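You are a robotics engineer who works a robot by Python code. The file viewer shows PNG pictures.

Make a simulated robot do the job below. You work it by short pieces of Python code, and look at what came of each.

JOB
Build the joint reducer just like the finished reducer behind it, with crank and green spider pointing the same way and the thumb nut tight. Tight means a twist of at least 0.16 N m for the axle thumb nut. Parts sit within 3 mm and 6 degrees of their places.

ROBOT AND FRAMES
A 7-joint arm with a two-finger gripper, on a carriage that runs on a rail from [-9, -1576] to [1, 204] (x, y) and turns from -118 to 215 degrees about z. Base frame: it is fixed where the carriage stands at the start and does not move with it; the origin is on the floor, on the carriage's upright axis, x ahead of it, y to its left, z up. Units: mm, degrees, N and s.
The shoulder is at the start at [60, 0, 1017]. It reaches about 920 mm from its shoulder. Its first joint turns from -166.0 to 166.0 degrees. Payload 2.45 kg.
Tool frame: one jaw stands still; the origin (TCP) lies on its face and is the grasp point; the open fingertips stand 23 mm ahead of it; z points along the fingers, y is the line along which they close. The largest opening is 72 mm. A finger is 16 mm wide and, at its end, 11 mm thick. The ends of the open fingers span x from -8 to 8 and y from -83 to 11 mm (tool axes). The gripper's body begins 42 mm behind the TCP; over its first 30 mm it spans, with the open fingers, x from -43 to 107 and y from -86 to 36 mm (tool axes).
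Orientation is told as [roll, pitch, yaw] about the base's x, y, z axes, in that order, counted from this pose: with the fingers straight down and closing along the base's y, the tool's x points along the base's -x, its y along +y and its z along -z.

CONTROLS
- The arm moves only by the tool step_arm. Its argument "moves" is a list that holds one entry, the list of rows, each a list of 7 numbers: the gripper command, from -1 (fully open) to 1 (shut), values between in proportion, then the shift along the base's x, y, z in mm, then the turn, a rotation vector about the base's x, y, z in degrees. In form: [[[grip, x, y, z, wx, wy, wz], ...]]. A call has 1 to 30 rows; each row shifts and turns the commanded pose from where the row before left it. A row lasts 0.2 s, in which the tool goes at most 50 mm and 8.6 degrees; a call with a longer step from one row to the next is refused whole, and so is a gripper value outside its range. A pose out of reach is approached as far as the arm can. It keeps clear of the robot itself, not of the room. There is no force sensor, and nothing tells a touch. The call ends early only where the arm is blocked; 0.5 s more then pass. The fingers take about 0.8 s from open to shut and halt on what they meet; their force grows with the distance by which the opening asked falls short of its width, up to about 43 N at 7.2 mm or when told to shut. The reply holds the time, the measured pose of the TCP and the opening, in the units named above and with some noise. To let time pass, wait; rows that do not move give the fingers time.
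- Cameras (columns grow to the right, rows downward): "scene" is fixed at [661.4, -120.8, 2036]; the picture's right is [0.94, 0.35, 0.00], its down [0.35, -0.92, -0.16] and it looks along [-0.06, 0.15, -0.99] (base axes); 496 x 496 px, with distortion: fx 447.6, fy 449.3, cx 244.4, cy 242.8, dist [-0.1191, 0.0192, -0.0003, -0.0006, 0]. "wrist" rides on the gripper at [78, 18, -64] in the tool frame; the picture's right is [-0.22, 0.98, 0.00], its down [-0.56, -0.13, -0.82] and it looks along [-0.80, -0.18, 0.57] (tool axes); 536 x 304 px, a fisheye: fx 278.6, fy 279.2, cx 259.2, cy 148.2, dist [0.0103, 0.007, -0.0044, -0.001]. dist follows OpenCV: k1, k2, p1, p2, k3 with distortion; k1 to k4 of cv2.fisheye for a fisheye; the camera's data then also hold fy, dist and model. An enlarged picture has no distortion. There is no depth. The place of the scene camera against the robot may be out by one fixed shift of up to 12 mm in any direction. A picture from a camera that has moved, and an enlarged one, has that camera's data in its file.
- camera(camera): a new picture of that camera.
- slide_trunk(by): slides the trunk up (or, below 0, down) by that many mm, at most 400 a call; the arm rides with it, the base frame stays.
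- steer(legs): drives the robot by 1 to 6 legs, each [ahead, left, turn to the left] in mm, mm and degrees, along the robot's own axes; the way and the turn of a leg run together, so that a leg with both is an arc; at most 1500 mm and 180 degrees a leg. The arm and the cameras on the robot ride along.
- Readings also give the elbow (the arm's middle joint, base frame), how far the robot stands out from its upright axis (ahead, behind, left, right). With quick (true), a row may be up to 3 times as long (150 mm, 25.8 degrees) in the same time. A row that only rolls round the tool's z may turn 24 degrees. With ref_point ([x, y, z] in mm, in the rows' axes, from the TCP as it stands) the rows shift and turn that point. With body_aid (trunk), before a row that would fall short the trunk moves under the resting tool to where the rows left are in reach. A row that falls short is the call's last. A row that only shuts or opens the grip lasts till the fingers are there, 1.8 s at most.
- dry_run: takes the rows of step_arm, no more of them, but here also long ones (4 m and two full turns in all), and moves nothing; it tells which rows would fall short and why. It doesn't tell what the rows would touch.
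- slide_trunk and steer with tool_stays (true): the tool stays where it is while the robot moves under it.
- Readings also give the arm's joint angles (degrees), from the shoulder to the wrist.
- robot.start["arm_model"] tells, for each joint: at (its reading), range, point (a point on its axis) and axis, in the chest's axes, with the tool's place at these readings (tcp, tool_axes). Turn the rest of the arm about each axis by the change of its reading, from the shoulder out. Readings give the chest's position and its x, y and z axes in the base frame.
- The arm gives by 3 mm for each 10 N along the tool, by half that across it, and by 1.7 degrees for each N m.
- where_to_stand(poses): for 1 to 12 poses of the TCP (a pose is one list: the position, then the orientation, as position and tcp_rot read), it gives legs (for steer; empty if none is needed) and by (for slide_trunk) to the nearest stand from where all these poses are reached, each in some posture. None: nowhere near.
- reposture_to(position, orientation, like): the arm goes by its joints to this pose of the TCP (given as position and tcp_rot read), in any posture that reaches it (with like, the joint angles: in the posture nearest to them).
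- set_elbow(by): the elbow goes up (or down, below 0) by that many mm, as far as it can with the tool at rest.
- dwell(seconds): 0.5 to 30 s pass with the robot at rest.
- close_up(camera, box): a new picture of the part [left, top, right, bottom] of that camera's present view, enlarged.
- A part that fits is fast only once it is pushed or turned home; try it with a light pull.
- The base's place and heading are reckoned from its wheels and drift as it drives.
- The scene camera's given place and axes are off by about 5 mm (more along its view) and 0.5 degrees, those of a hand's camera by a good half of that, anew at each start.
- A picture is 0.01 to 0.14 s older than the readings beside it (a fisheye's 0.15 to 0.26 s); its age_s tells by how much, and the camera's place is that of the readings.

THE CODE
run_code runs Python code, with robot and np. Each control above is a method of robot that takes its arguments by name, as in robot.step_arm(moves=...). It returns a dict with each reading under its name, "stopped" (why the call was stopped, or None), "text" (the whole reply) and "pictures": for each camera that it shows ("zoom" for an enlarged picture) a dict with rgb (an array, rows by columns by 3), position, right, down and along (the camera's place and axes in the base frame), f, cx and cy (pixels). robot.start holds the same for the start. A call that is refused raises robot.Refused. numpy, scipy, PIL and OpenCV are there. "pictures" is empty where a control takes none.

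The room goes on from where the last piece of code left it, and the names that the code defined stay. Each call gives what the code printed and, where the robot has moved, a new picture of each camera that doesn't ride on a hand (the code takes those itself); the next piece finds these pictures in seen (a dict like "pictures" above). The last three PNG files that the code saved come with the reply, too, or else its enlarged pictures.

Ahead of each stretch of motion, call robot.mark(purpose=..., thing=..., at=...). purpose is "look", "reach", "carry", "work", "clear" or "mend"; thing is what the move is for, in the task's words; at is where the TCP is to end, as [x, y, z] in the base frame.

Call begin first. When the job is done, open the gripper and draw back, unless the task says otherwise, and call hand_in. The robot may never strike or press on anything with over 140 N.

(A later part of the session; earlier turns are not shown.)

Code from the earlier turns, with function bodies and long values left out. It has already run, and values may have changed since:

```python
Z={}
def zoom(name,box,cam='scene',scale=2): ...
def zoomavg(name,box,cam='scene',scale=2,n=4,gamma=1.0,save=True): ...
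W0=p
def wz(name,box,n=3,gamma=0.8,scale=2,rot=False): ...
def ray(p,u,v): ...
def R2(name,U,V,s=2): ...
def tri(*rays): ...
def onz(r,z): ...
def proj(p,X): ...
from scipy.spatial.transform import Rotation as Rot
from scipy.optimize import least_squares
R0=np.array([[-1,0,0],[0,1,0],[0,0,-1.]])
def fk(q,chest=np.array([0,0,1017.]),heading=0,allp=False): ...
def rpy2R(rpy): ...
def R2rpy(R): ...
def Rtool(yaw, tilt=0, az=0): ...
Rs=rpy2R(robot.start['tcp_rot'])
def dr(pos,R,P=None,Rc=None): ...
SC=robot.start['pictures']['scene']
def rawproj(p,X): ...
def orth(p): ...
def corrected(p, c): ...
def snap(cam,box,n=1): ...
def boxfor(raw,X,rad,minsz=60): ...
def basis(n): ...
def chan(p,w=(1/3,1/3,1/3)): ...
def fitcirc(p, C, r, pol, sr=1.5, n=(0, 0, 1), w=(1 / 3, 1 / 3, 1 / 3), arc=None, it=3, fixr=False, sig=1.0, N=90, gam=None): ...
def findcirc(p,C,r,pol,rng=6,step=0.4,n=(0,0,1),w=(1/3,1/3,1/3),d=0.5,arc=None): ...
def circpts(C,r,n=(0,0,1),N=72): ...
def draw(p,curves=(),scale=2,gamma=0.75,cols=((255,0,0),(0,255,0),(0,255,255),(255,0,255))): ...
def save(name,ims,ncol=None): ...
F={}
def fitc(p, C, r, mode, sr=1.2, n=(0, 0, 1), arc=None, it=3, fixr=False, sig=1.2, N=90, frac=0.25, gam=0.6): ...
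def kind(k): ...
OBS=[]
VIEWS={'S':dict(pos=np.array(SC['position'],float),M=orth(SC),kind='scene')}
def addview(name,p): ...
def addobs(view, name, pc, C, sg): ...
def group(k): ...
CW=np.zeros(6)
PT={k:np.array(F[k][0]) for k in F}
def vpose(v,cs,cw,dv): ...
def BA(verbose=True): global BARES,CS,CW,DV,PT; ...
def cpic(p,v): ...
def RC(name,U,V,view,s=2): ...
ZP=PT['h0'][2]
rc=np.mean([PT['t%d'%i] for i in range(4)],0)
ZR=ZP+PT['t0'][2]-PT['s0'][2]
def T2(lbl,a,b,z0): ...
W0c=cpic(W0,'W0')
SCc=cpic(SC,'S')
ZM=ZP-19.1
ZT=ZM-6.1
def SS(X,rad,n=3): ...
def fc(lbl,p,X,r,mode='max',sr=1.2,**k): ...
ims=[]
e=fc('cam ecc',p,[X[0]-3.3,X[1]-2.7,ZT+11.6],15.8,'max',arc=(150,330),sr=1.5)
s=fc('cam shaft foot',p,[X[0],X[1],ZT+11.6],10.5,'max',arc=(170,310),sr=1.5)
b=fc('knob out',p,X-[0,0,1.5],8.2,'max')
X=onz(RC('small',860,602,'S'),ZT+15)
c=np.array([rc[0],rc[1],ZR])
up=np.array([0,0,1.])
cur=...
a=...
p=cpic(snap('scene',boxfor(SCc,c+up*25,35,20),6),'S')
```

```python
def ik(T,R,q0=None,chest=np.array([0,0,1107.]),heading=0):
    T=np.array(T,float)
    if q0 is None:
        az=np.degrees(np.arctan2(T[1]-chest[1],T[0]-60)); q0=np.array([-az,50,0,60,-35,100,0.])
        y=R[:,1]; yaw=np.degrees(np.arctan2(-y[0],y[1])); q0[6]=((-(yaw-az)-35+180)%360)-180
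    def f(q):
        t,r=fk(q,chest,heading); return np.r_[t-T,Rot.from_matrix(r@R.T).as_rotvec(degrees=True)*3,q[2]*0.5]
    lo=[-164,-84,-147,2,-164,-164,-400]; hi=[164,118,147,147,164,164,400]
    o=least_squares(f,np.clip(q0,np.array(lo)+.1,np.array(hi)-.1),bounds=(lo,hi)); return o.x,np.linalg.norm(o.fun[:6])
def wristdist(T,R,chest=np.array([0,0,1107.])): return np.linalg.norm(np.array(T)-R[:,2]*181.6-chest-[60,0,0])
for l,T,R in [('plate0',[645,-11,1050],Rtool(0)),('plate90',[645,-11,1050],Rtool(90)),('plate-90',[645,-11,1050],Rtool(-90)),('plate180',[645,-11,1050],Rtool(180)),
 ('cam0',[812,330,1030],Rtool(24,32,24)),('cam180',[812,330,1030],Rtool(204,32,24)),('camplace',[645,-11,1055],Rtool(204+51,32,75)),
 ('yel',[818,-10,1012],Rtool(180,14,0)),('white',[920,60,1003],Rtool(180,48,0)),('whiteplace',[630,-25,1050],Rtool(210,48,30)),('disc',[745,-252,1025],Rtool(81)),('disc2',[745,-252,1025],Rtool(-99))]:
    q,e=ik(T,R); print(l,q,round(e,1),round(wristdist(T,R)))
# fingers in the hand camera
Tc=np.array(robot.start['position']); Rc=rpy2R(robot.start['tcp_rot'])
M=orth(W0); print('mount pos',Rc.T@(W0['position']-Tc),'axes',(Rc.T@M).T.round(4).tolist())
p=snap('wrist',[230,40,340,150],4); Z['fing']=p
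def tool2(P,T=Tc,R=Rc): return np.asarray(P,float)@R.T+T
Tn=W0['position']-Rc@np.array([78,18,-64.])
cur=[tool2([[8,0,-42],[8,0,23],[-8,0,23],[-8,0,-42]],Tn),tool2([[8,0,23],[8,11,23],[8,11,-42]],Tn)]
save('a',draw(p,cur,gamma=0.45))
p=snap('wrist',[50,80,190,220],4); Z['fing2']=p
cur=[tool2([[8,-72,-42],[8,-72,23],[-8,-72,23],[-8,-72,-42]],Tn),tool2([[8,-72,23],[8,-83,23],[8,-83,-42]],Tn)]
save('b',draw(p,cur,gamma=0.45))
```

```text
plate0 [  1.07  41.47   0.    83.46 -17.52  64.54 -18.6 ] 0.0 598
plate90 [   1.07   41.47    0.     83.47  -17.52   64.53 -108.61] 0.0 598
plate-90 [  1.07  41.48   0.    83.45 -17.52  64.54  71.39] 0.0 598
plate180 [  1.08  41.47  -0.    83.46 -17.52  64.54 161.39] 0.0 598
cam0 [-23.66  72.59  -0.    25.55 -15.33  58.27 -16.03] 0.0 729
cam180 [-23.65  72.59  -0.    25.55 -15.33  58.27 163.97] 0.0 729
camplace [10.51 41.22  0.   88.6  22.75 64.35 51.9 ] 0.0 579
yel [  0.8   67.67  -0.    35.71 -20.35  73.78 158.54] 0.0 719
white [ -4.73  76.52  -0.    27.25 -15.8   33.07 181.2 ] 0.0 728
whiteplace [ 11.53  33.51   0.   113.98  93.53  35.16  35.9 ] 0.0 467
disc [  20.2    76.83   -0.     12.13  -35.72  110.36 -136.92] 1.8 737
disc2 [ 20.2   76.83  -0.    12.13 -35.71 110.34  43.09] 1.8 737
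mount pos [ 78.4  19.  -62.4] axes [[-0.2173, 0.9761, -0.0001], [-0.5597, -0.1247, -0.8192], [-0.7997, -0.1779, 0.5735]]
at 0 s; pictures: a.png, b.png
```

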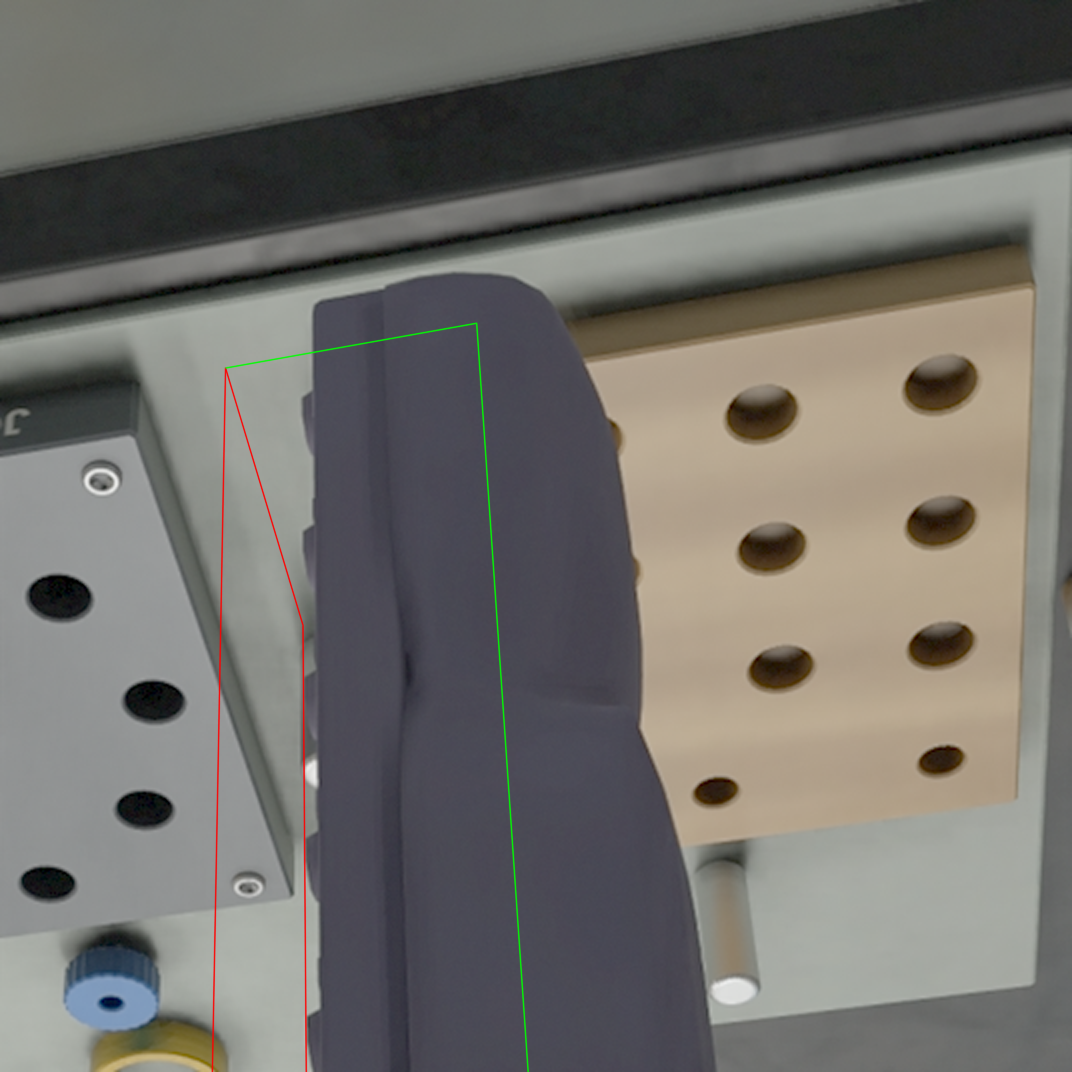

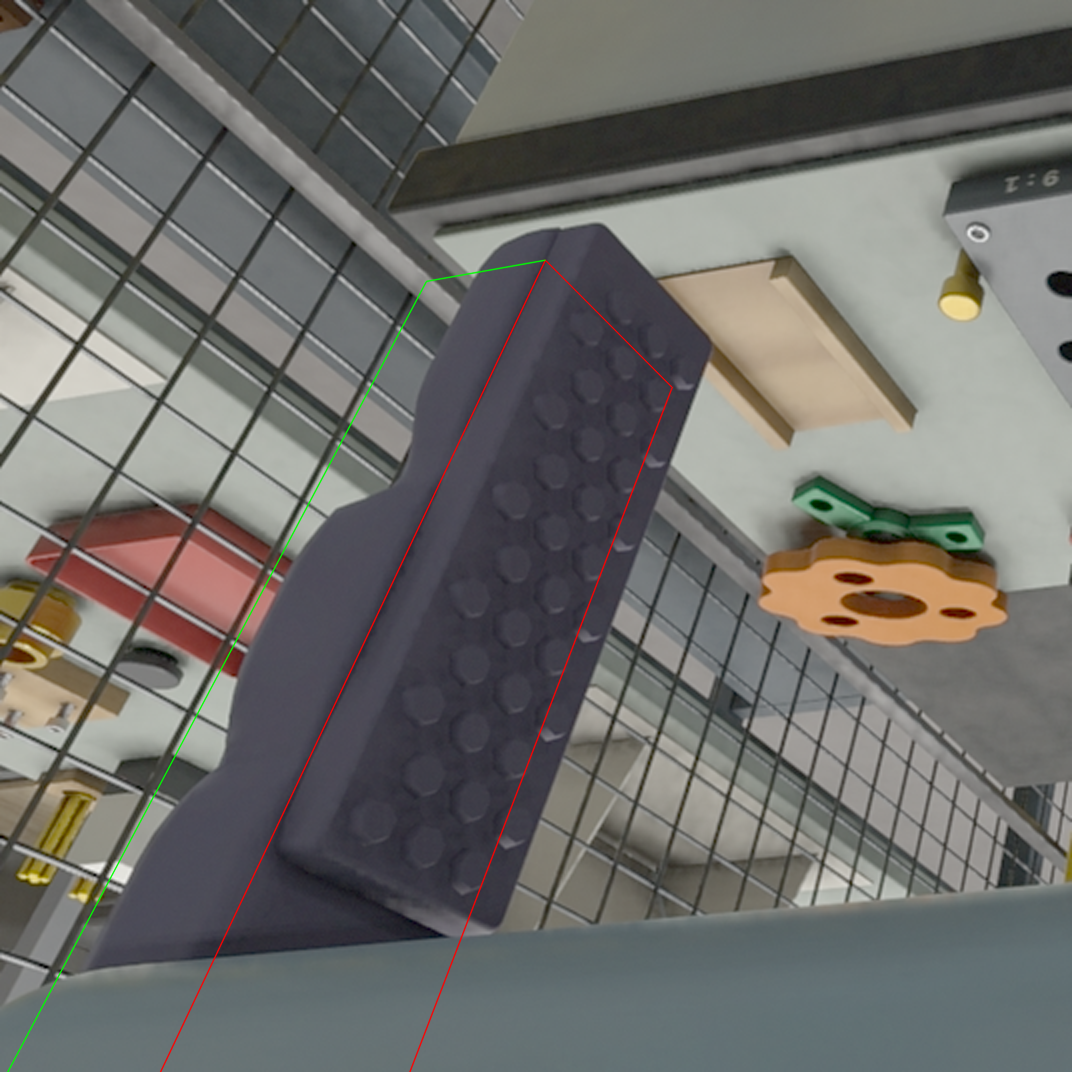

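```python
def Rof(o):
    yaw,tx,ty=o; return Rot.from_rotvec(np.radians([ty,-tx,0])).as_matrix()@Rot.from_euler('z',yaw,degrees=True).as_matrix()@R0
def ori(yaw,tilt=0,az=0): return np.array([yaw,tilt*np.cos(np.radians(az)),tilt*np.sin(np.radians(az))])
def g_of(w): return float(np.clip(1-w/36,-1,1))
class St: pass
S=St(); S.P=np.array(robot.start['position'],float); S.o=np.zeros(3); S.w=72.; S.last=robot.start; LOG=[]
def plan(wps,v=40,wv=7.5,blend=25,ease=True,start=None):
    # wps: (position, orientation, opening[, speed]); returns rows along a path with rounded corners
    s0=np.r_[S.P,S.o,S.w] if start is None else start
    K=[s0]+[np.r_[w[0],w[1],w[2]] for w in wps]; sp=[(w[3] if len(w)>3 else v) for w in wps]
    pts=[K[0]]; spd=[sp[0]]
    def L(a,b): return max(np.linalg.norm(b[:3]-a[:3]),np.linalg.norm(b[3:6]-a[3:6])*2,1e-6)
    def line(a,b,s):
        for t in np.linspace(0,1,60)[1:]: pts.append(a+(b-a)*t); spd.append(s)
    cur=K[0]
    for i in range(1,len(K)-1):
        bl=blend[i-1] if hasattr(blend,'__len__') else blend
        a=K[i]+(K[i-1]-K[i])*min(0.5,bl/L(K[i-1],K[i])); b=K[i]+(K[i+1]-K[i])*min(0.5,bl/L(K[i],K[i+1]))
        line(cur,a,sp[i-1])
        for t in np.linspace(0,1,40)[1:]: pts.append((1-t)**2*a+2*t*(1-t)*K[i]+t*t*b); spd.append(sp[i-1]*(1-t)+sp[i]*t)
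        cur=b
    line(cur,K[-1],sp[-1]); pts=np.array(pts); spd=np.array(spd)
    Rs=Rot.from_matrix([Rof(p[3:6]) for p in pts]); da=np.degrees((Rs[1:]*Rs[:-1].inv()).magnitude())
    dt=np.maximum.reduce([np.linalg.norm(np.diff(pts[:,:3],axis=0),axis=1)/spd[1:],da/wv,np.abs(np.diff(pts[:,6]))/18])+1e-9
    T=np.r_[0,np.cumsum(dt)]; tot=T[-1]
    if ease and tot>2.5:
        n=int(np.ceil(tot+1.1)); wts=np.ones(n); wts[0]=0.5; wts[-1]=0.35
    else: n=max(1,int(np.ceil(tot-1e-6))); wts=np.ones(n)
    ts=np.r_[0,np.cumsum(wts)]/wts.sum()*tot
    Q=np.stack([np.interp(ts,T,pts[:,j]) for j in range(7)],1); Q[-1]=K[-1]
    return Q
def rows_of(Q):
    rows=[]
    for a,b in zip(Q[:-1],Q[1:]):
        rv=Rot.from_matrix(Rof(b[3:6])@Rof(a[3:6]).T).as_rotvec(degrees=True)
        rows.append([g_of(b[6])]+[round(float(x),4) for x in np.r_[b[:3]-a[:3],rv]])
    return rows
def report(r):
    S.last=r; S.Pm=np.array(r['position'],float); S.Rm=rpy2R(r['tcp_rot'])
    e=Rot.from_matrix(S.Rm@Rof(S.o).T).as_rotvec(degrees=True); LOG.append((r['t'],S.P.copy(),S.o.copy(),S.Pm.copy(),e,r['joint angles'],r['width']))
    print('t',r['t'],'pos',S.Pm,'err',S.Pm-S.P,'rot err',e,'w',r['width'],'q',r['joint angles'],'chest',r['chest position'],'STOP '+str(r['stopped']) if r['stopped'] else '')
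def run(Q,check=True,**kw):
    rows=rows_of(Q); n=len(rows); k=-(-n//30); m=-(-n//k); i=0
    while i<n:
        part=rows[i:i+m]
        if check:
            d=robot.dry_run(moves=[part])
            if 'every row' not in d['text']: print('DRY:',d['text']); return None
        r=robot.step_arm(moves=[part],**kw); i+=len(part); S.P=Q[i,:3].copy(); S.o=Q[i,3:6].copy(); S.w=Q[i,6]; report(r)
        if r['stopped']: print(r['text']); return r
    return r
def go(wps,check=True,**kw): return run(plan(wps,**kw),check)
CAM=np.array([818.9,335.5,1026.7]); o_cam=ori(24-180,36,24)
def tcp_for(X,o,ptool): return np.asarray(X,float)-Rof(o)@np.asarray(ptool,float)
Tg=tcp_for(CAM-[0,0,12],o_cam,[0,-11.1,10]); print(Tg,wristdist(Tg,Rof(o_cam)))
robot.mark(purpose='reach',thing='eccentric cam shaft',at=[float(x) for x in Tg])
r=robot.slide_trunk(by=90,tool_stays=True); report(r); print(r['text'])
```

```text
[ 818.05  322.97 1022.79] 719.9890189881593
t 1.9 pos [ 282.7  165.8 1367.2] err [ 0.  -0.1 -0.5] rot err [0. 0. 0.] w 71.9 q [-37.8, -11.8, -0.8, 101.6, -35.5, 109.7, 1.6] chest [-0.5, 0.3, 1104.3] 
t: 1.9
position: [282.7, 165.8, 1367.2]
tcp_rot: [0.0, 0.0, 0.0]
width: 71.9
joint angles: [-37.8, -11.8, -0.8, 101.6, -35.5, 109.7, 1.6]
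elbow: [25.4, -26.2, 1510.0]
trunk travel left (down, up): [-590.0, 0.0]
robot x, y, heading: [-0.3, -3.5, -0.1]
stands out: [338.0, 228.0, 415.0, 1787.0]
chest position: [-0.5, 0.3, 1104.3]
chest axes: [[1.0, 0.0, 0.0], [0.0, 1.0, 0.0], [0.0, 0.0, 1.0]]
at 2 s; pictures: scene
```

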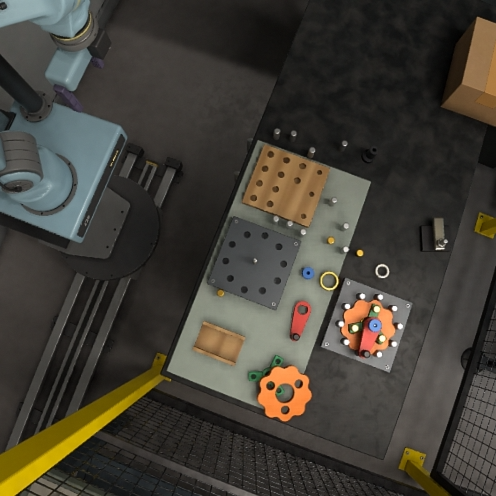

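```python
S.P=S.Pm.copy()
Q=plan([([610,245,1185],ori(-90,14,24),52)],v=40,wv=8)
print(len(Q)); run(Q)
def wpic():
    p=robot.camera(camera='wrist')['pictures']['wrist']; M=orth(p)
    print('mount',S.Rm.T@(p['position']-S.Pm),Rot.from_matrix((S.Rm.T@M)@(Rs.T@orth(W0)).T).as_rotvec(degrees=True),'age',p['age_s']); return p
W1=wpic(); save('w',draw(W1)); print(S.last['text'])
```

```text
14
t 5.0 pos [ 612.6  247.9 1186.9] err [2.6 2.9 1.9] rot err [ 0.15  0.03 -0.13] w 52.3 q [-31.0, 31.6, -11.1, 77.7, -10.9, 67.3, 90.6] chest [-0.4, 0.3, 1104.3] 
mount [ 78.24  17.65 -63.6 ] [ 0.17  0.01 -0.08] age 0.203
t: 5.0
position: [612.6, 247.9, 1186.9]
tcp_rot: [12.8, 5.8, -89.5]
width: 52.3
joint angles: [-31.0, 31.6, -11.1, 77.7, -10.9, 67.3, 90.6]
elbow: [273.2, 121.2, 1432.1]
joints allow a turn about the tool's z of: [170.0, -290.0]
trunk travel left (down, up): [-590.0, 0.0]
robot x, y, heading: [-0.3, -3.5, -0.1]
stands out: [632.0, 228.0, 415.0, 1787.0]
chest position: [-0.4, 0.3, 1104.3]
chest axes: [[1.0, 0.0, -0.0001], [0.0, 1.0, 0.0], [0.0001, 0.0, 1.0]]
at 5 s; pictures: scene, w.png
```

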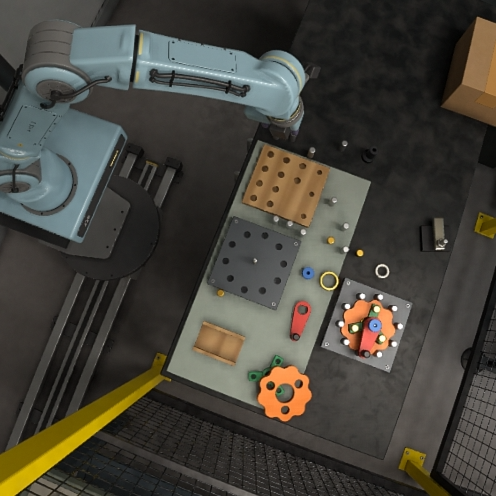

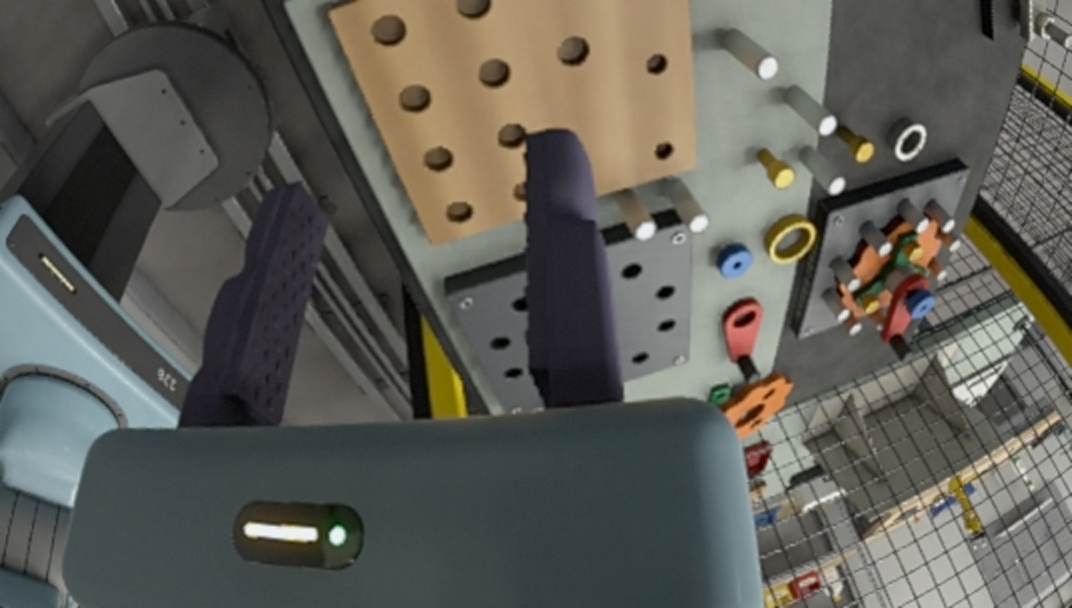

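```python
print(W1['position'])
for i in range(3):
    p=wpic(); print(p['position'])
W1=p; save('w',draw(W1))
r=robot.dwell(seconds=0.5); report(r); p=wpic(); print(p['position'])
```

```text
[ 615.1  319.1 1260.4]
mount [ 78.24  17.65 -63.6 ] [ 0.17  0.01 -0.08] age 0.203
[ 615.1  319.1 1260.4]
mount [ 78.24  17.65 -63.6 ] [ 0.17  0.01 -0.08] age 0.203
[ 615.1  319.1 1260.4]
mount [ 78.24  17.65 -63.6 ] [ 0.17  0.01 -0.08] age 0.203
[ 615.1  319.1 1260.4]
t 5.5 pos [ 612.1  247.9 1187.1] err [2.1 2.9 2.1] rot err [0.15 0.13 0.08] w 52.3 q [-31.0, 31.5, -11.0, 77.8, -10.9, 67.2, 90.6] chest [-0.5, 0.3, 1104.3] 
mount [ 78.03  17.37 -62.66] [-0.17 -0.07  0.1 ] age 0.211
[ 614.4  319.  1259.6]
at 5 s; pictures: scene, w.png
```

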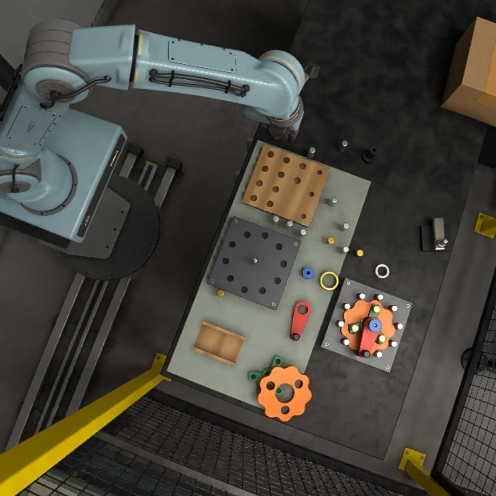

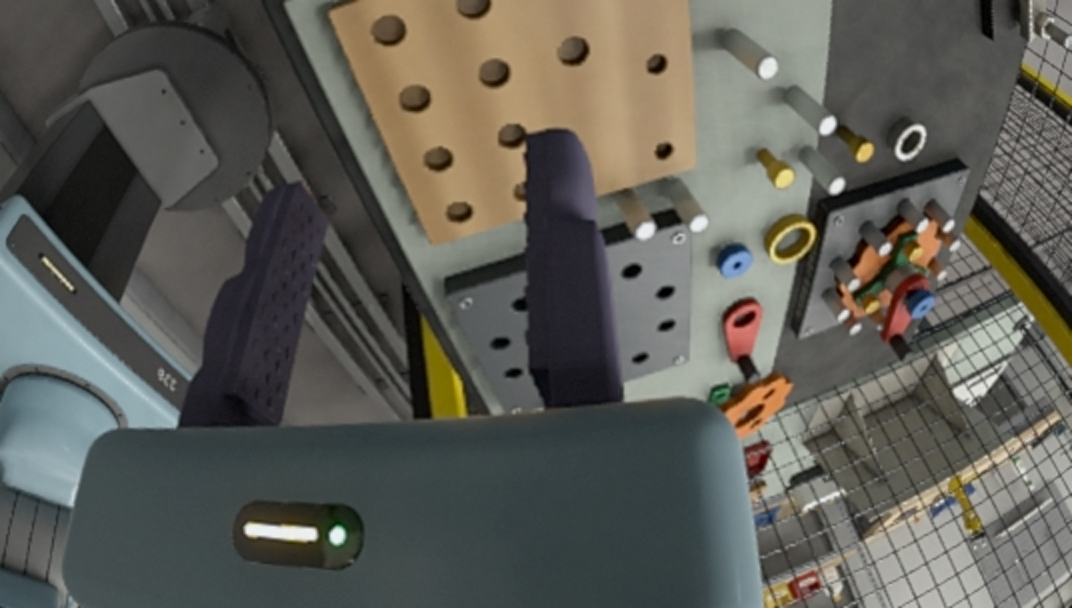

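```python
W1=p
def ftype(k):
    if k[0]=='h' and k[1:].isdigit(): return 8.0,'out',1
    if k[0]=='p' and k[1:].isdigit(): return 5.2,'in',-1
    if k[0]=='r' and k[1:].isdigit(): return 7.8,'max',1
    if k[0]=='q' and k[1:].isdigit(): return 5.75,'max',1
    if k in('b1','b2','b3'): return 6.6,'in',-1
    if k=='ax': return 2.0,'max',-1
    if k[0] in 'st' and k[1:].isdigit(): return 3.75,'scr',-1
    return FT[k]
FT={}
def fitf(p,k,X):
    r,mode,pol=ftype(k)
    if mode=='scr': return fitcirc(p,X,r,-1,sr=0.7,it=3)
    return fitc(p,X,r,mode,sr=1.0 if mode!='max' else 0.7,sig=1.0)
def visible(raw,X,w=None):
    # false where the fingers or the body hide X, or it is outside the picture
    uv=rawproj(raw,X)[0]
    if not(8<uv[0]<528 and 8<uv[1]<200): return False
    if 258<uv[0]<318 and uv[1]>60: return False
    return True
def measure(v,raw,names,rng=0,show=True,qmin=0.55):
    OBS[:]=[o for o in OBS if not(o[0]==v and o[1] in names)]; ims=[]; rc_=cpic(raw,v); out=[]
    for k in names:
        X=PT[k]
        if not visible(rc_,X): continue
        r,mode,pol=ftype(k)
        if (v,k) not in WZ: WZ[(v,k)]=snap('wrist',boxfor(rc_,X,r+8,70),1)
        p=cpic(WZ[(v,k)],v)
        if rng: X=findcirc(p,X,r,pol,rng=rng)
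        C,rr,e,q=fitf(p,k,X); ok=q>qmin and abs(rr-r)<0.55
        out.append('%s%s d%.1f r%.2f q%.2f'%('' if ok else 'X',k,np.linalg.norm(C-PT[k]),rr,q))
        if ok: addobs(v,k,p,C,0.12)
        if show:
            u,w_=proj(p,C).astype(int); im=draw(p,[circpts(C,rr)],scale=1,cols=[(255,0,0) if ok else (0,0,255)]); u=np.clip(u,80,455); w_=np.clip(w_,80,455); ims.append(im[w_-80:w_+80,u-80:u+80])
    for kk in [kk for kk in WZ if kk[0]==v]:
        for key in [key for key in WZ[kk] if isinstance(key,tuple)]: del WZ[kk][key]
    print('; '.join(out))
    if show and ims: save('feat',ims,min(8,len(ims)))
WZ={}
addview('W1',W1); VIEWS['W1']['tcp']=S.Pm.copy()
for k in ['p6','p7','p8','p9','p10']: pass
ALL=list(F.keys())
measure('W1',W1,ALL,rng=7); BA()
measure('W1',W1,ALL); BA()
```

```text
Xh0 d9.1 r9.94 q0.87; Xh1 d8.9 r9.90 q0.83; Xh4 d8.8 r9.93 q0.87; Xh8 d8.2 r9.93 q0.82; Xh9 d9.3 r9.92 q0.79; Xp5 d2.0 r3.24 q0.90; Xp6 d9.6 r3.28 q0.80; Xp8 d9.2 r4.83 q0.48; Xp9 d2.8 r3.31 q0.87; Xp10 d7.5 r3.27 q0.78; Xr4 d10.0 r6.62 q0.37; Xr5 d10.0 r6.55 q0.40; Xr6 d9.4 r7.33 q0.37; Xr7 d9.3 r6.94 q0.33; Xq1 d10.2 r5.49 q0.38; Xq2 d8.6 r5.42 q0.38; Xb1 d5.5 r4.69 q0.73; b2 d8.1 r6.21 q0.56; Xs0 d8.0 r3.79 q0.34; Xs2 d12.1 r5.82 q0.57; Xs3 d6.0 r4.83 q0.36; Xt0 d6.3 r4.07 q0.38; Xt1 d6.9 r4.26 q0.38; Xt2 d5.0 r4.19 q0.40; Xt3 d7.8 r3.74 q0.29
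CS [-0.06  4.03 18.   -0.29 -0.27  0.18] [1.61 2.91 4.48 0.06 0.07 0.2 ] shift [  0.33  -1.04 -18.42]
CW [ 0.07 -0.75 -2.29 -0.15  0.02  0.01] [1.43 1.85 1.73 0.12 0.16 0.15]
S 43 med 0.03 max 0.11 h6 None
W0 30 med 0.08 max 0.30 p5 [-0.08 -0.05  0.04 -0.03 -0.05 -0.03]
W1 1 med 0.01 max 0.01 b2 [ 0.08  0.05  0.03  0.   -0.02  0.03]
{'ax': (1068.6, 3.5), 'b': (1022.2, 3.8), 'h': (1010.5, 3.9), 'p': (1032.2, 3.8), 'pT': (1026.5, 3.8), 'r': (1005.3, 3.9), 's': (1011.8, 3.9), 't': (1005.4, 4.0)} ax [ 638.12   -8.95 1068.61] [1.68 2.21]
Xh0 d0.0 r9.92 q0.78; Xh4 d0.0 r9.95 q0.83; Xh5 d0.0 r9.94 q0.81; Xh8 d0.0 r9.91 q0.80; Xh9 d0.0 r9.91 q0.86; Xp5 d0.0 r3.24 q0.87; Xp6 d0.1 r3.28 q0.64; Xp8 d0.2 r3.38 q0.90; Xp9 d0.0 r3.29 q0.91; Xp10 d0.1 r3.30 q0.64; Xr0 d0.4 r8.13 q0.36; Xr4 d0.1 r7.45 q0.37; Xr5 d0.7 r7.77 q0.40; Xr6 d0.7 r8.27 q0.42; Xr7 d0.9 r7.53 q0.34; Xq1 d0.4 r5.88 q0.36; Xq2 d0.4 r6.12 q0.36; Xb1 d0.1 r4.70 q0.84; Xb2 d0.5 r6.30 q0.53; Xs0 d0.9 r3.74 q0.31; Xs2 d1.2 r3.26 q0.30; Xs3 d1.2 r3.66 q0.51; Xt0 d0.4 r3.35 q0.33; Xt1 d0.9 r3.45 q0.37; Xt2 d0.7 r3.54 q0.29; Xt3 d0.5 r4.67 q0.38
CS [ 5.63  8.53 10.2  -0.3  -0.27  0.13] [4.02 4.11 6.45 0.06 0.07 0.22] shift [  7.66  -4.34 -11.43]
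CW [ 0.16  0.33 -0.87 -0.17  0.03 -0.01] [1.95 1.98 1.94 0.12 0.18 0.15]
S 43 med 0.03 max 0.11 h6 None
W0 30 med 0.07 max 0.30 p5 [-0.03  0.02  0.05 -0.01 -0.04  0.01]
{'ax': (1064.6, 4.4), 'b': (1017.6, 4.8), 'h': (1005.8, 5.0), 'p': (1027.8, 4.8), 'pT': (1022.1, 4.8), 'r': (1000.6, 5.0), 's': (1007.1, 4.9), 't': (1000.7, 5.0)} ax [ 645.24  -11.   1064.6 ] [4.58 3.12]
at 5 s; pictures: feat.png
```

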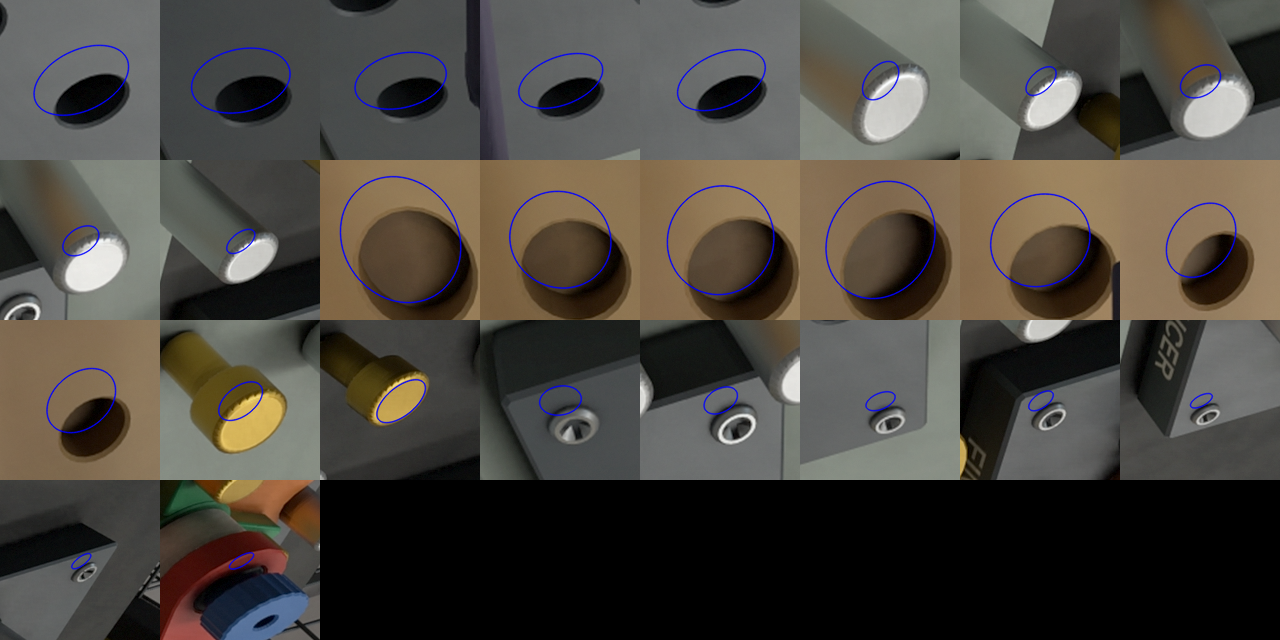

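```python
WZ={}
sel=['h0','h4','h9','p5','p6','p9','r4','r5','r6','q1','b1']
rc_=cpic(W1,'W1')
for k in sel: WZ[('W1',k)]=snap('wrist',boxfor(rc_,PT[k],30,70),1)
measure('W1',W1,sel,rng=18); BA()
for k in sel: WZ.pop(('W1',k))
measure('W1',W1,ALL,rng=2); BA()
measure('W1',W1,ALL); BA()
```

```text
h0 d14.4 r8.19 q0.74; h4 d15.3 r8.20 q0.69; h9 d15.4 r8.20 q0.68; p5 d11.3 r5.32 q0.69; Xp6 d12.6 r5.55 q0.42; p9 d13.6 r5.52 q0.71; r4 d11.9 r7.96 q0.99; r5 d11.5 r7.97 q1.00; r6 d11.1 r8.00 q0.82; q1 d11.1 r5.91 q0.94; Xb1 d13.1 r6.87 q0.52
CS [-3.25  3.38 22.7  -0.31 -0.27  0.25] [1.46 1.42 2.9  0.06 0.06 0.18] shift [ -3.15  -0.87 -22.95]
CW [-2.24  0.64 -1.22 -0.2  -0.07  0.04] [1.08 1.61 1.54 0.09 0.15 0.14]
S 43 med 0.04 max 0.11 q1 None
W0 30 med 0.07 max 0.46 p5 [ 0.   -0.09  0.29  0.01 -0.06 -0.02]
W1 9 med 0.05 max 0.15 p5 [ 0.01  0.09 -0.21 -0.01  0.03  0.01]
{'ax': (1073.5, 2.3), 'b': (1027.6, 2.4), 'h': (1016.0, 2.3), 'p': (1038.0, 2.3), 'pT': (1032.0, 2.3), 'r': (1010.9, 2.3), 's': (1017.3, 2.3), 't': (1011.2, 2.4)} ax [ 634.97  -10.3  1073.54] [0.96 0.81]
h0 d0.1 r7.87 q0.73; h4 d0.0 r7.88 q0.73; h5 d0.0 r7.87 q0.64; h8 d0.1 r7.87 q0.69; h9 d0.1 r7.87 q0.70; p5 d0.2 r5.08 q0.72; Xp6 d0.4 r5.30 q0.43; p8 d0.2 r5.25 q0.81; p9 d0.1 r5.26 q0.78; Xp10 d0.6 r5.45 q0.46; r0 d0.0 r7.65 q1.00; r4 d0.0 r7.64 q0.99; r5 d0.0 r7.65 q1.00; r6 d0.1 r7.66 q0.78; r7 d0.1 r7.64 q0.94; q1 d0.1 r5.66 q0.99; q2 d0.6 r5.64 q1.00; Xb1 d0.4 r6.56 q0.48; Xb2 d2.8 r4.67 q0.82; s0 d0.7 r3.71 q0.68; s2 d0.8 r3.67 q1.00; s3 d1.2 r3.79 q0.87; t0 d1.4 r3.74 q0.93; t1 d1.4 r4.02 q0.61; Xt2 d1.3 r4.18 q0.43; Xt3 d3.9 r4.11 q0.27
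CS [-3.06  3.61 22.74 -0.3  -0.28  0.24] [1.42 1.3  2.83 0.06 0.06 0.18] shift [ -2.89  -1.   -23.03]
CW [-1.91  0.7  -1.33 -0.24 -0.1  -0.  ] [1.05 1.59 1.53 0.09 0.15 0.13]
S 43 med 0.04 max 0.18 q2 None
W0 30 med 0.12 max 0.43 s0 [-0.   -0.08  0.26  0.02 -0.07 -0.02]
W1 20 med 0.07 max 0.23 q2 [ 0.01  0.09 -0.17 -0.    0.04  0.01]
{'ax': (1074.1, 2.2), 'b': (1028.2, 2.3), 'h': (1016.5, 2.3), 'p': (1038.3, 2.2), 'pT': (1032.4, 2.3), 'r': (1011.4, 2.3), 's': (1018.2, 2.3), 't': (1012.1, 2.3)} ax [ 635.04  -10.26 1074.08] [0.91 0.79]
h0 d0.3 r7.86 q0.74; h4 d0.0 r7.88 q0.72; h5 d0.0 r7.88 q0.66; h8 d0.1 r7.86 q0.70; h9 d0.2 r7.86 q0.69; p5 d0.1 r5.07 q0.72; Xp6 d0.3 r5.29 q0.44; p8 d0.1 r5.25 q0.81; p9 d0.1 r5.26 q0.78; Xp10 d0.5 r5.45 q0.46; r0 d0.0 r7.64 q1.00; r4 d0.0 r7.64 q0.99; r5 d0.0 r7.64 q1.00; r6 d0.1 r7.65 q0.78; r7 d0.0 r7.64 q0.94; q1 d0.2 r5.65 q0.99; q2 d0.3 r5.63 q1.00; Xb1 d0.2 r6.54 q0.49; Xb2 d0.0 r4.69 q0.93; s0 d0.2 r3.70 q0.68; s2 d0.1 r3.66 q1.00; s3 d0.2 r3.78 q0.87; t0 d0.2 r3.73 q0.92; t1 d0.1 r4.01 q0.61; Xt2 d0.7 r4.21 q0.48; Xt3 d0.7 r3.51 q0.42
CS [-3.06  3.61 22.75 -0.3  -0.28  0.24] [1.43 1.3  2.83 0.06 0.06 0.18] shift [ -2.9   -1.   -23.03]
CW [-1.91  0.71 -1.33 -0.24 -0.1  -0.  ] [1.05 1.59 1.53 0.09 0.15 0.13]
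S 43 med 0.04 max 0.18 q2 None
W0 30 med 0.12 max 0.43 s0 [ 0.   -0.08  0.26  0.02 -0.07 -0.02]
W1 20 med 0.07 max 0.23 q2 [ 0.01  0.09 -0.17 -0.    0.04  0.01]
{'ax': (1074.1, 2.2), 'b': (1028.2, 2.3), 'h': (1016.5, 2.3), 'p': (1038.3, 2.2), 'pT': (1032.4, 2.3), 'r': (1011.5, 2.3), 's': (1018.3, 2.3), 't': (1012.2, 2.3)} ax [ 635.04  -10.25 1074.09] [0.91 0.79]
at 5 s; pictures: feat.png
```

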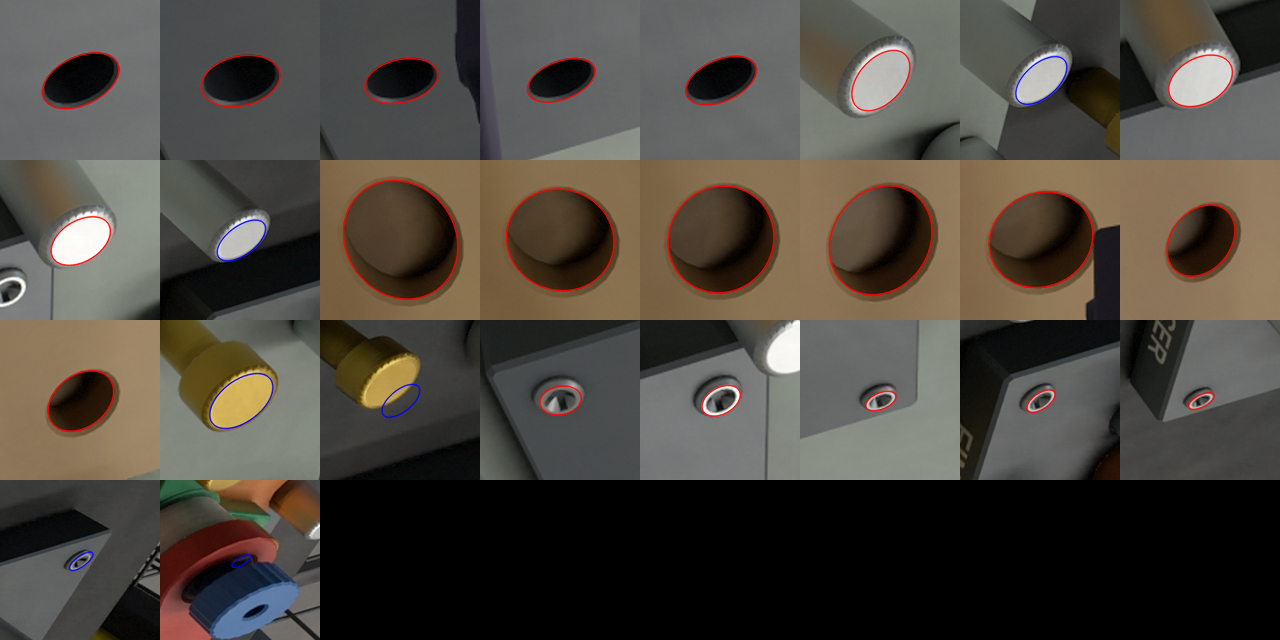

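```python
_g=group
def group(k):
    if k=='b2': return 'b2'
    return _g(k)
MP=np.array([78.2,18.0,-63.6]); MA=Rs.T@orth(W0)
def toolray(name,U,V,s=2):
    p=Z[name]; return np.array([((U+0.5)/s-0.5-p['cx'])/p['f'],((V+0.5)/s-0.5-p['cy'])/p['f'],1.])
p=snap('wrist',[130,80,180,130],4); Z['f3']=p; save('a',draw(p,gamma=0.45))
p=snap('wrist',[250,55,300,105],4); Z['f4']=p; save('b',draw(p,gamma=0.45))
p=snap('wrist',[100,165,160,225],4); Z['f5']=p; save('c',draw(p,gamma=0.45))
obs=[(toolray('fing',313,301),[8,1,23]),(toolray('fing2',603,222),[8,-1,23]),(toolray('fing2',714,350),[-8,-1,23])]
def f(x):
    out=[]
    for d,P in obs:
        X=np.array([P[0],x[3] if P[1]>0 else -71.9-x[3],P[2]]); q=(X-MP-x[:3])@MA; out+=list((q[:2]/q[2]-d[:2])*q[2]/0.2)
    return np.r_[out,x[:3]/3,(x[3]-0.3)/0.5]
o=least_squares(f,np.zeros(4)); print(o.x,o.fun,np.sqrt(np.diag(np.linalg.inv(o.jac.T@o.jac))),'BA says',MA@CW[:3])
```

```text
[ 0.68 -3.09 -4.91  0.63] [-0.17 -0.01 -1.69  0.01  1.79  0.09  0.23 -1.03 -1.64  0.65] [0.77 0.53 0.93 0.36] BA says [ 1.08 -1.72 -1.34]
at 5 s; pictures: a.png, b.png, c.png
```

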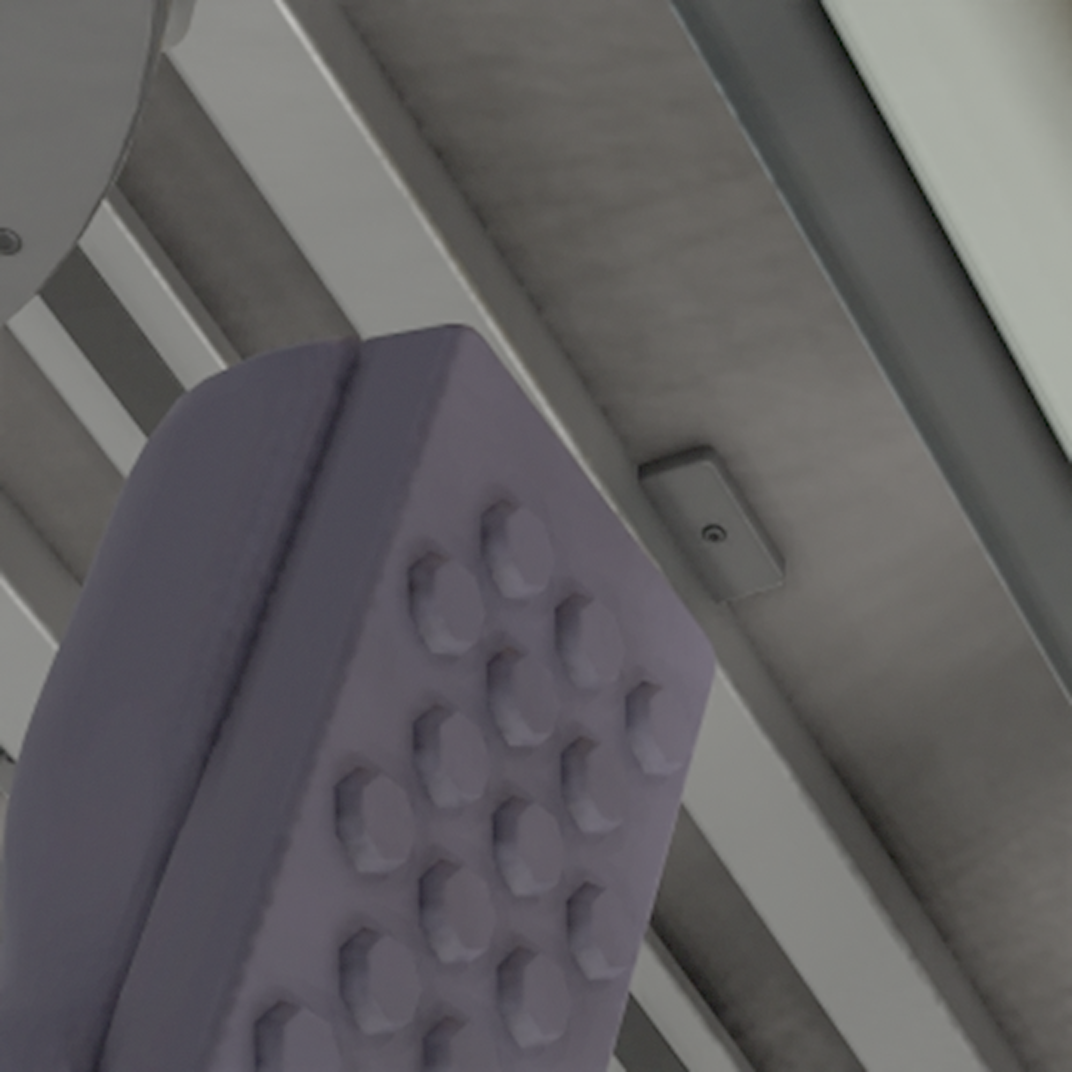

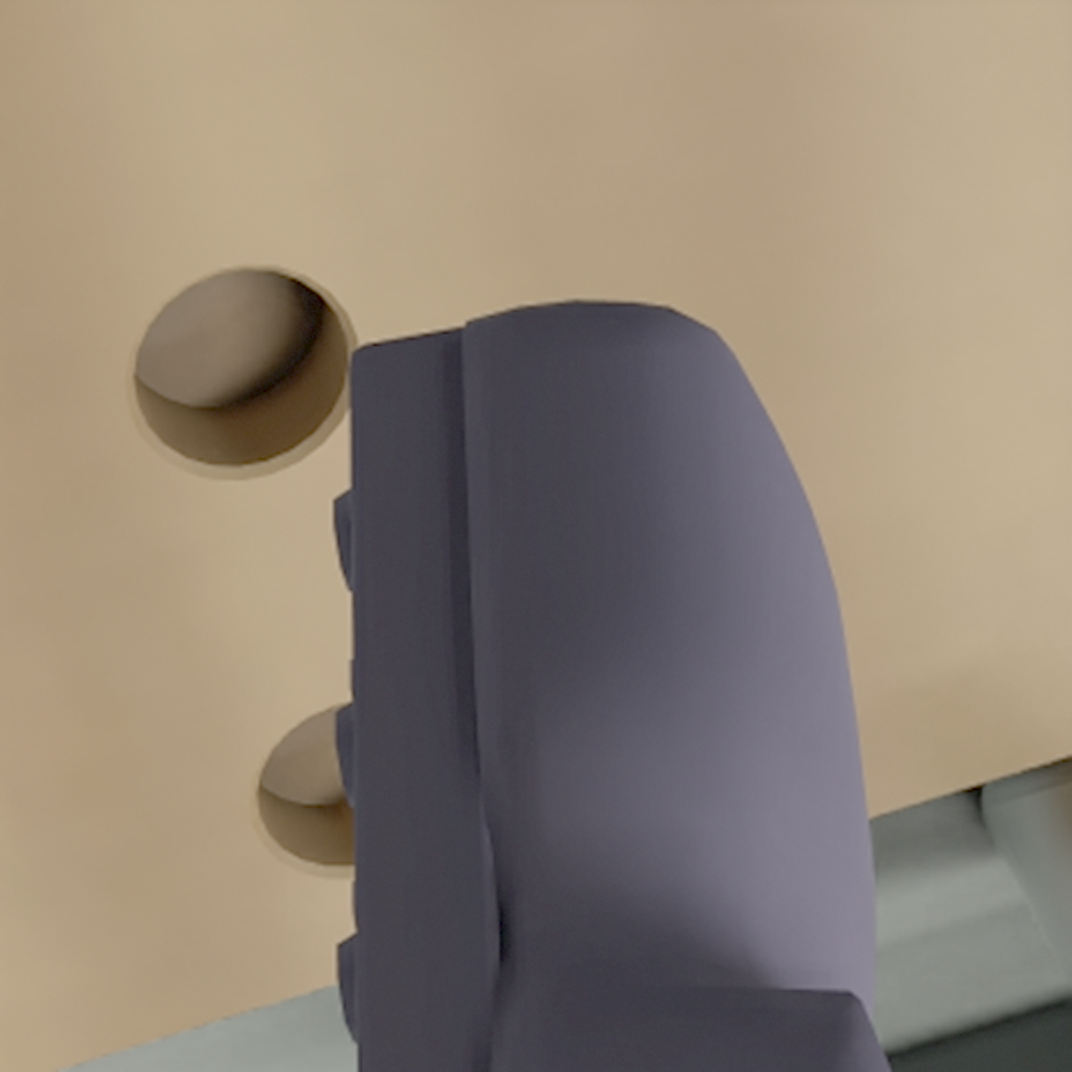

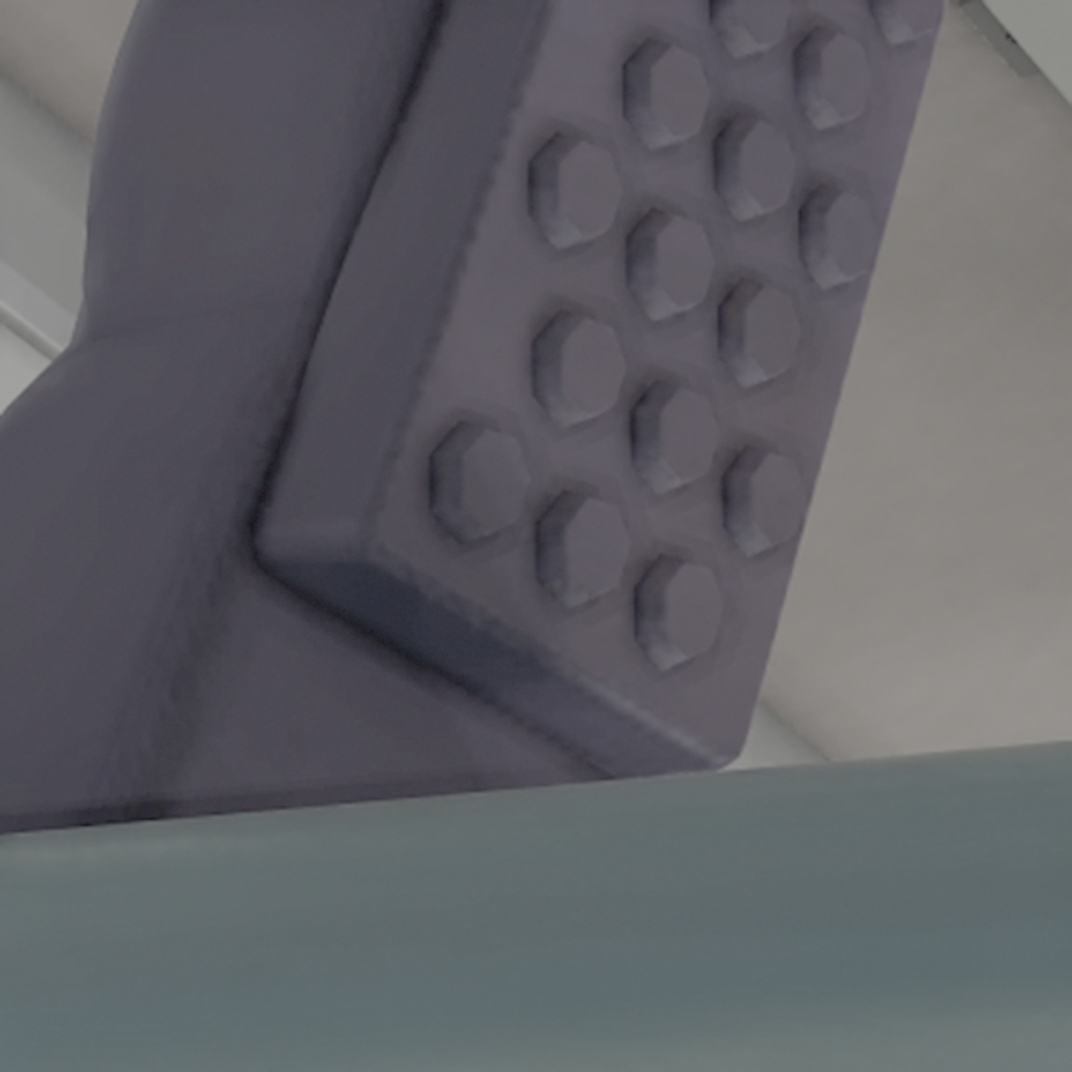

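```python
FOBS=[(toolray('f4',351,348),1,None,1,.1),(toolray('fing',313,301),1,None,1,.15),
 (toolray('fing2',603,222),1,71.9,1,.25),(toolray('fing2',714,350),-1,71.9,1,.25),(toolray('fing2',322,878),1,71.9,-1,.4),(toolray('fing2',497,935),-1,71.9,-1,.4),
 (toolray('f3',466,320),1,52.3,1,.12),(toolray('f3',718,660),-1,52.3,1,.12),(toolray('f5',365,548),1,52.3,-1,.15),(toolray('f5',740,775),-1,52.3,-1,.15)]
def fres(cw,hw,zr,d):
    pos=MP+MA@cw[:3]; M=MA@Rot.from_rotvec(np.radians(cw[3:])).as_matrix(); out=[]
    for r_,sx,w,sz,sg in FOBS:
        X=np.array([sx*hw,d if w is None else -w-d,23 if sz>0 else zr]); q=(X-pos)@M; out+=list((q[:2]/q[2]-r_[:2])*q[2]/sg)
    return np.array(out)
def f(x): return np.r_[fres(x[:6],*x[6:]),x[:3]/4,(x[3:6]-CW[3:])/0.15,(x[6]-8)/0.5,(x[8]-0.4)/0.4]
o=least_squares(f,np.r_[CW,8,-23,0.4]); print(o.x,MA@o.x[:3],'\n',o.fun,'\n',np.sqrt(np.diag(np.linalg.inv(o.jac.T@o.jac))))
FG=o.x[6:].copy()
```

```text
[ -3.12   3.63  -2.22  -0.24  -0.06   0.06   7.64 -30.86   0.51] [ 0.42 -3.1  -4.24] 
 [-0.02 -0.28 -0.09  0.11 -1.09  0.3   0.22 -1.58 -0.71 -4.06  0.23  0.31 -0.02  0.88  0.69  0.07  0.13  0.93 -0.17  0.4  -0.78  0.91 -0.55 -0.01  0.22  0.43
 -0.71  0.28] 
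 [0.3  0.37 0.97 0.13 0.13 0.08 0.09 0.44 0.22]
at 5 s; pictures: none, as the robot has not moved
```

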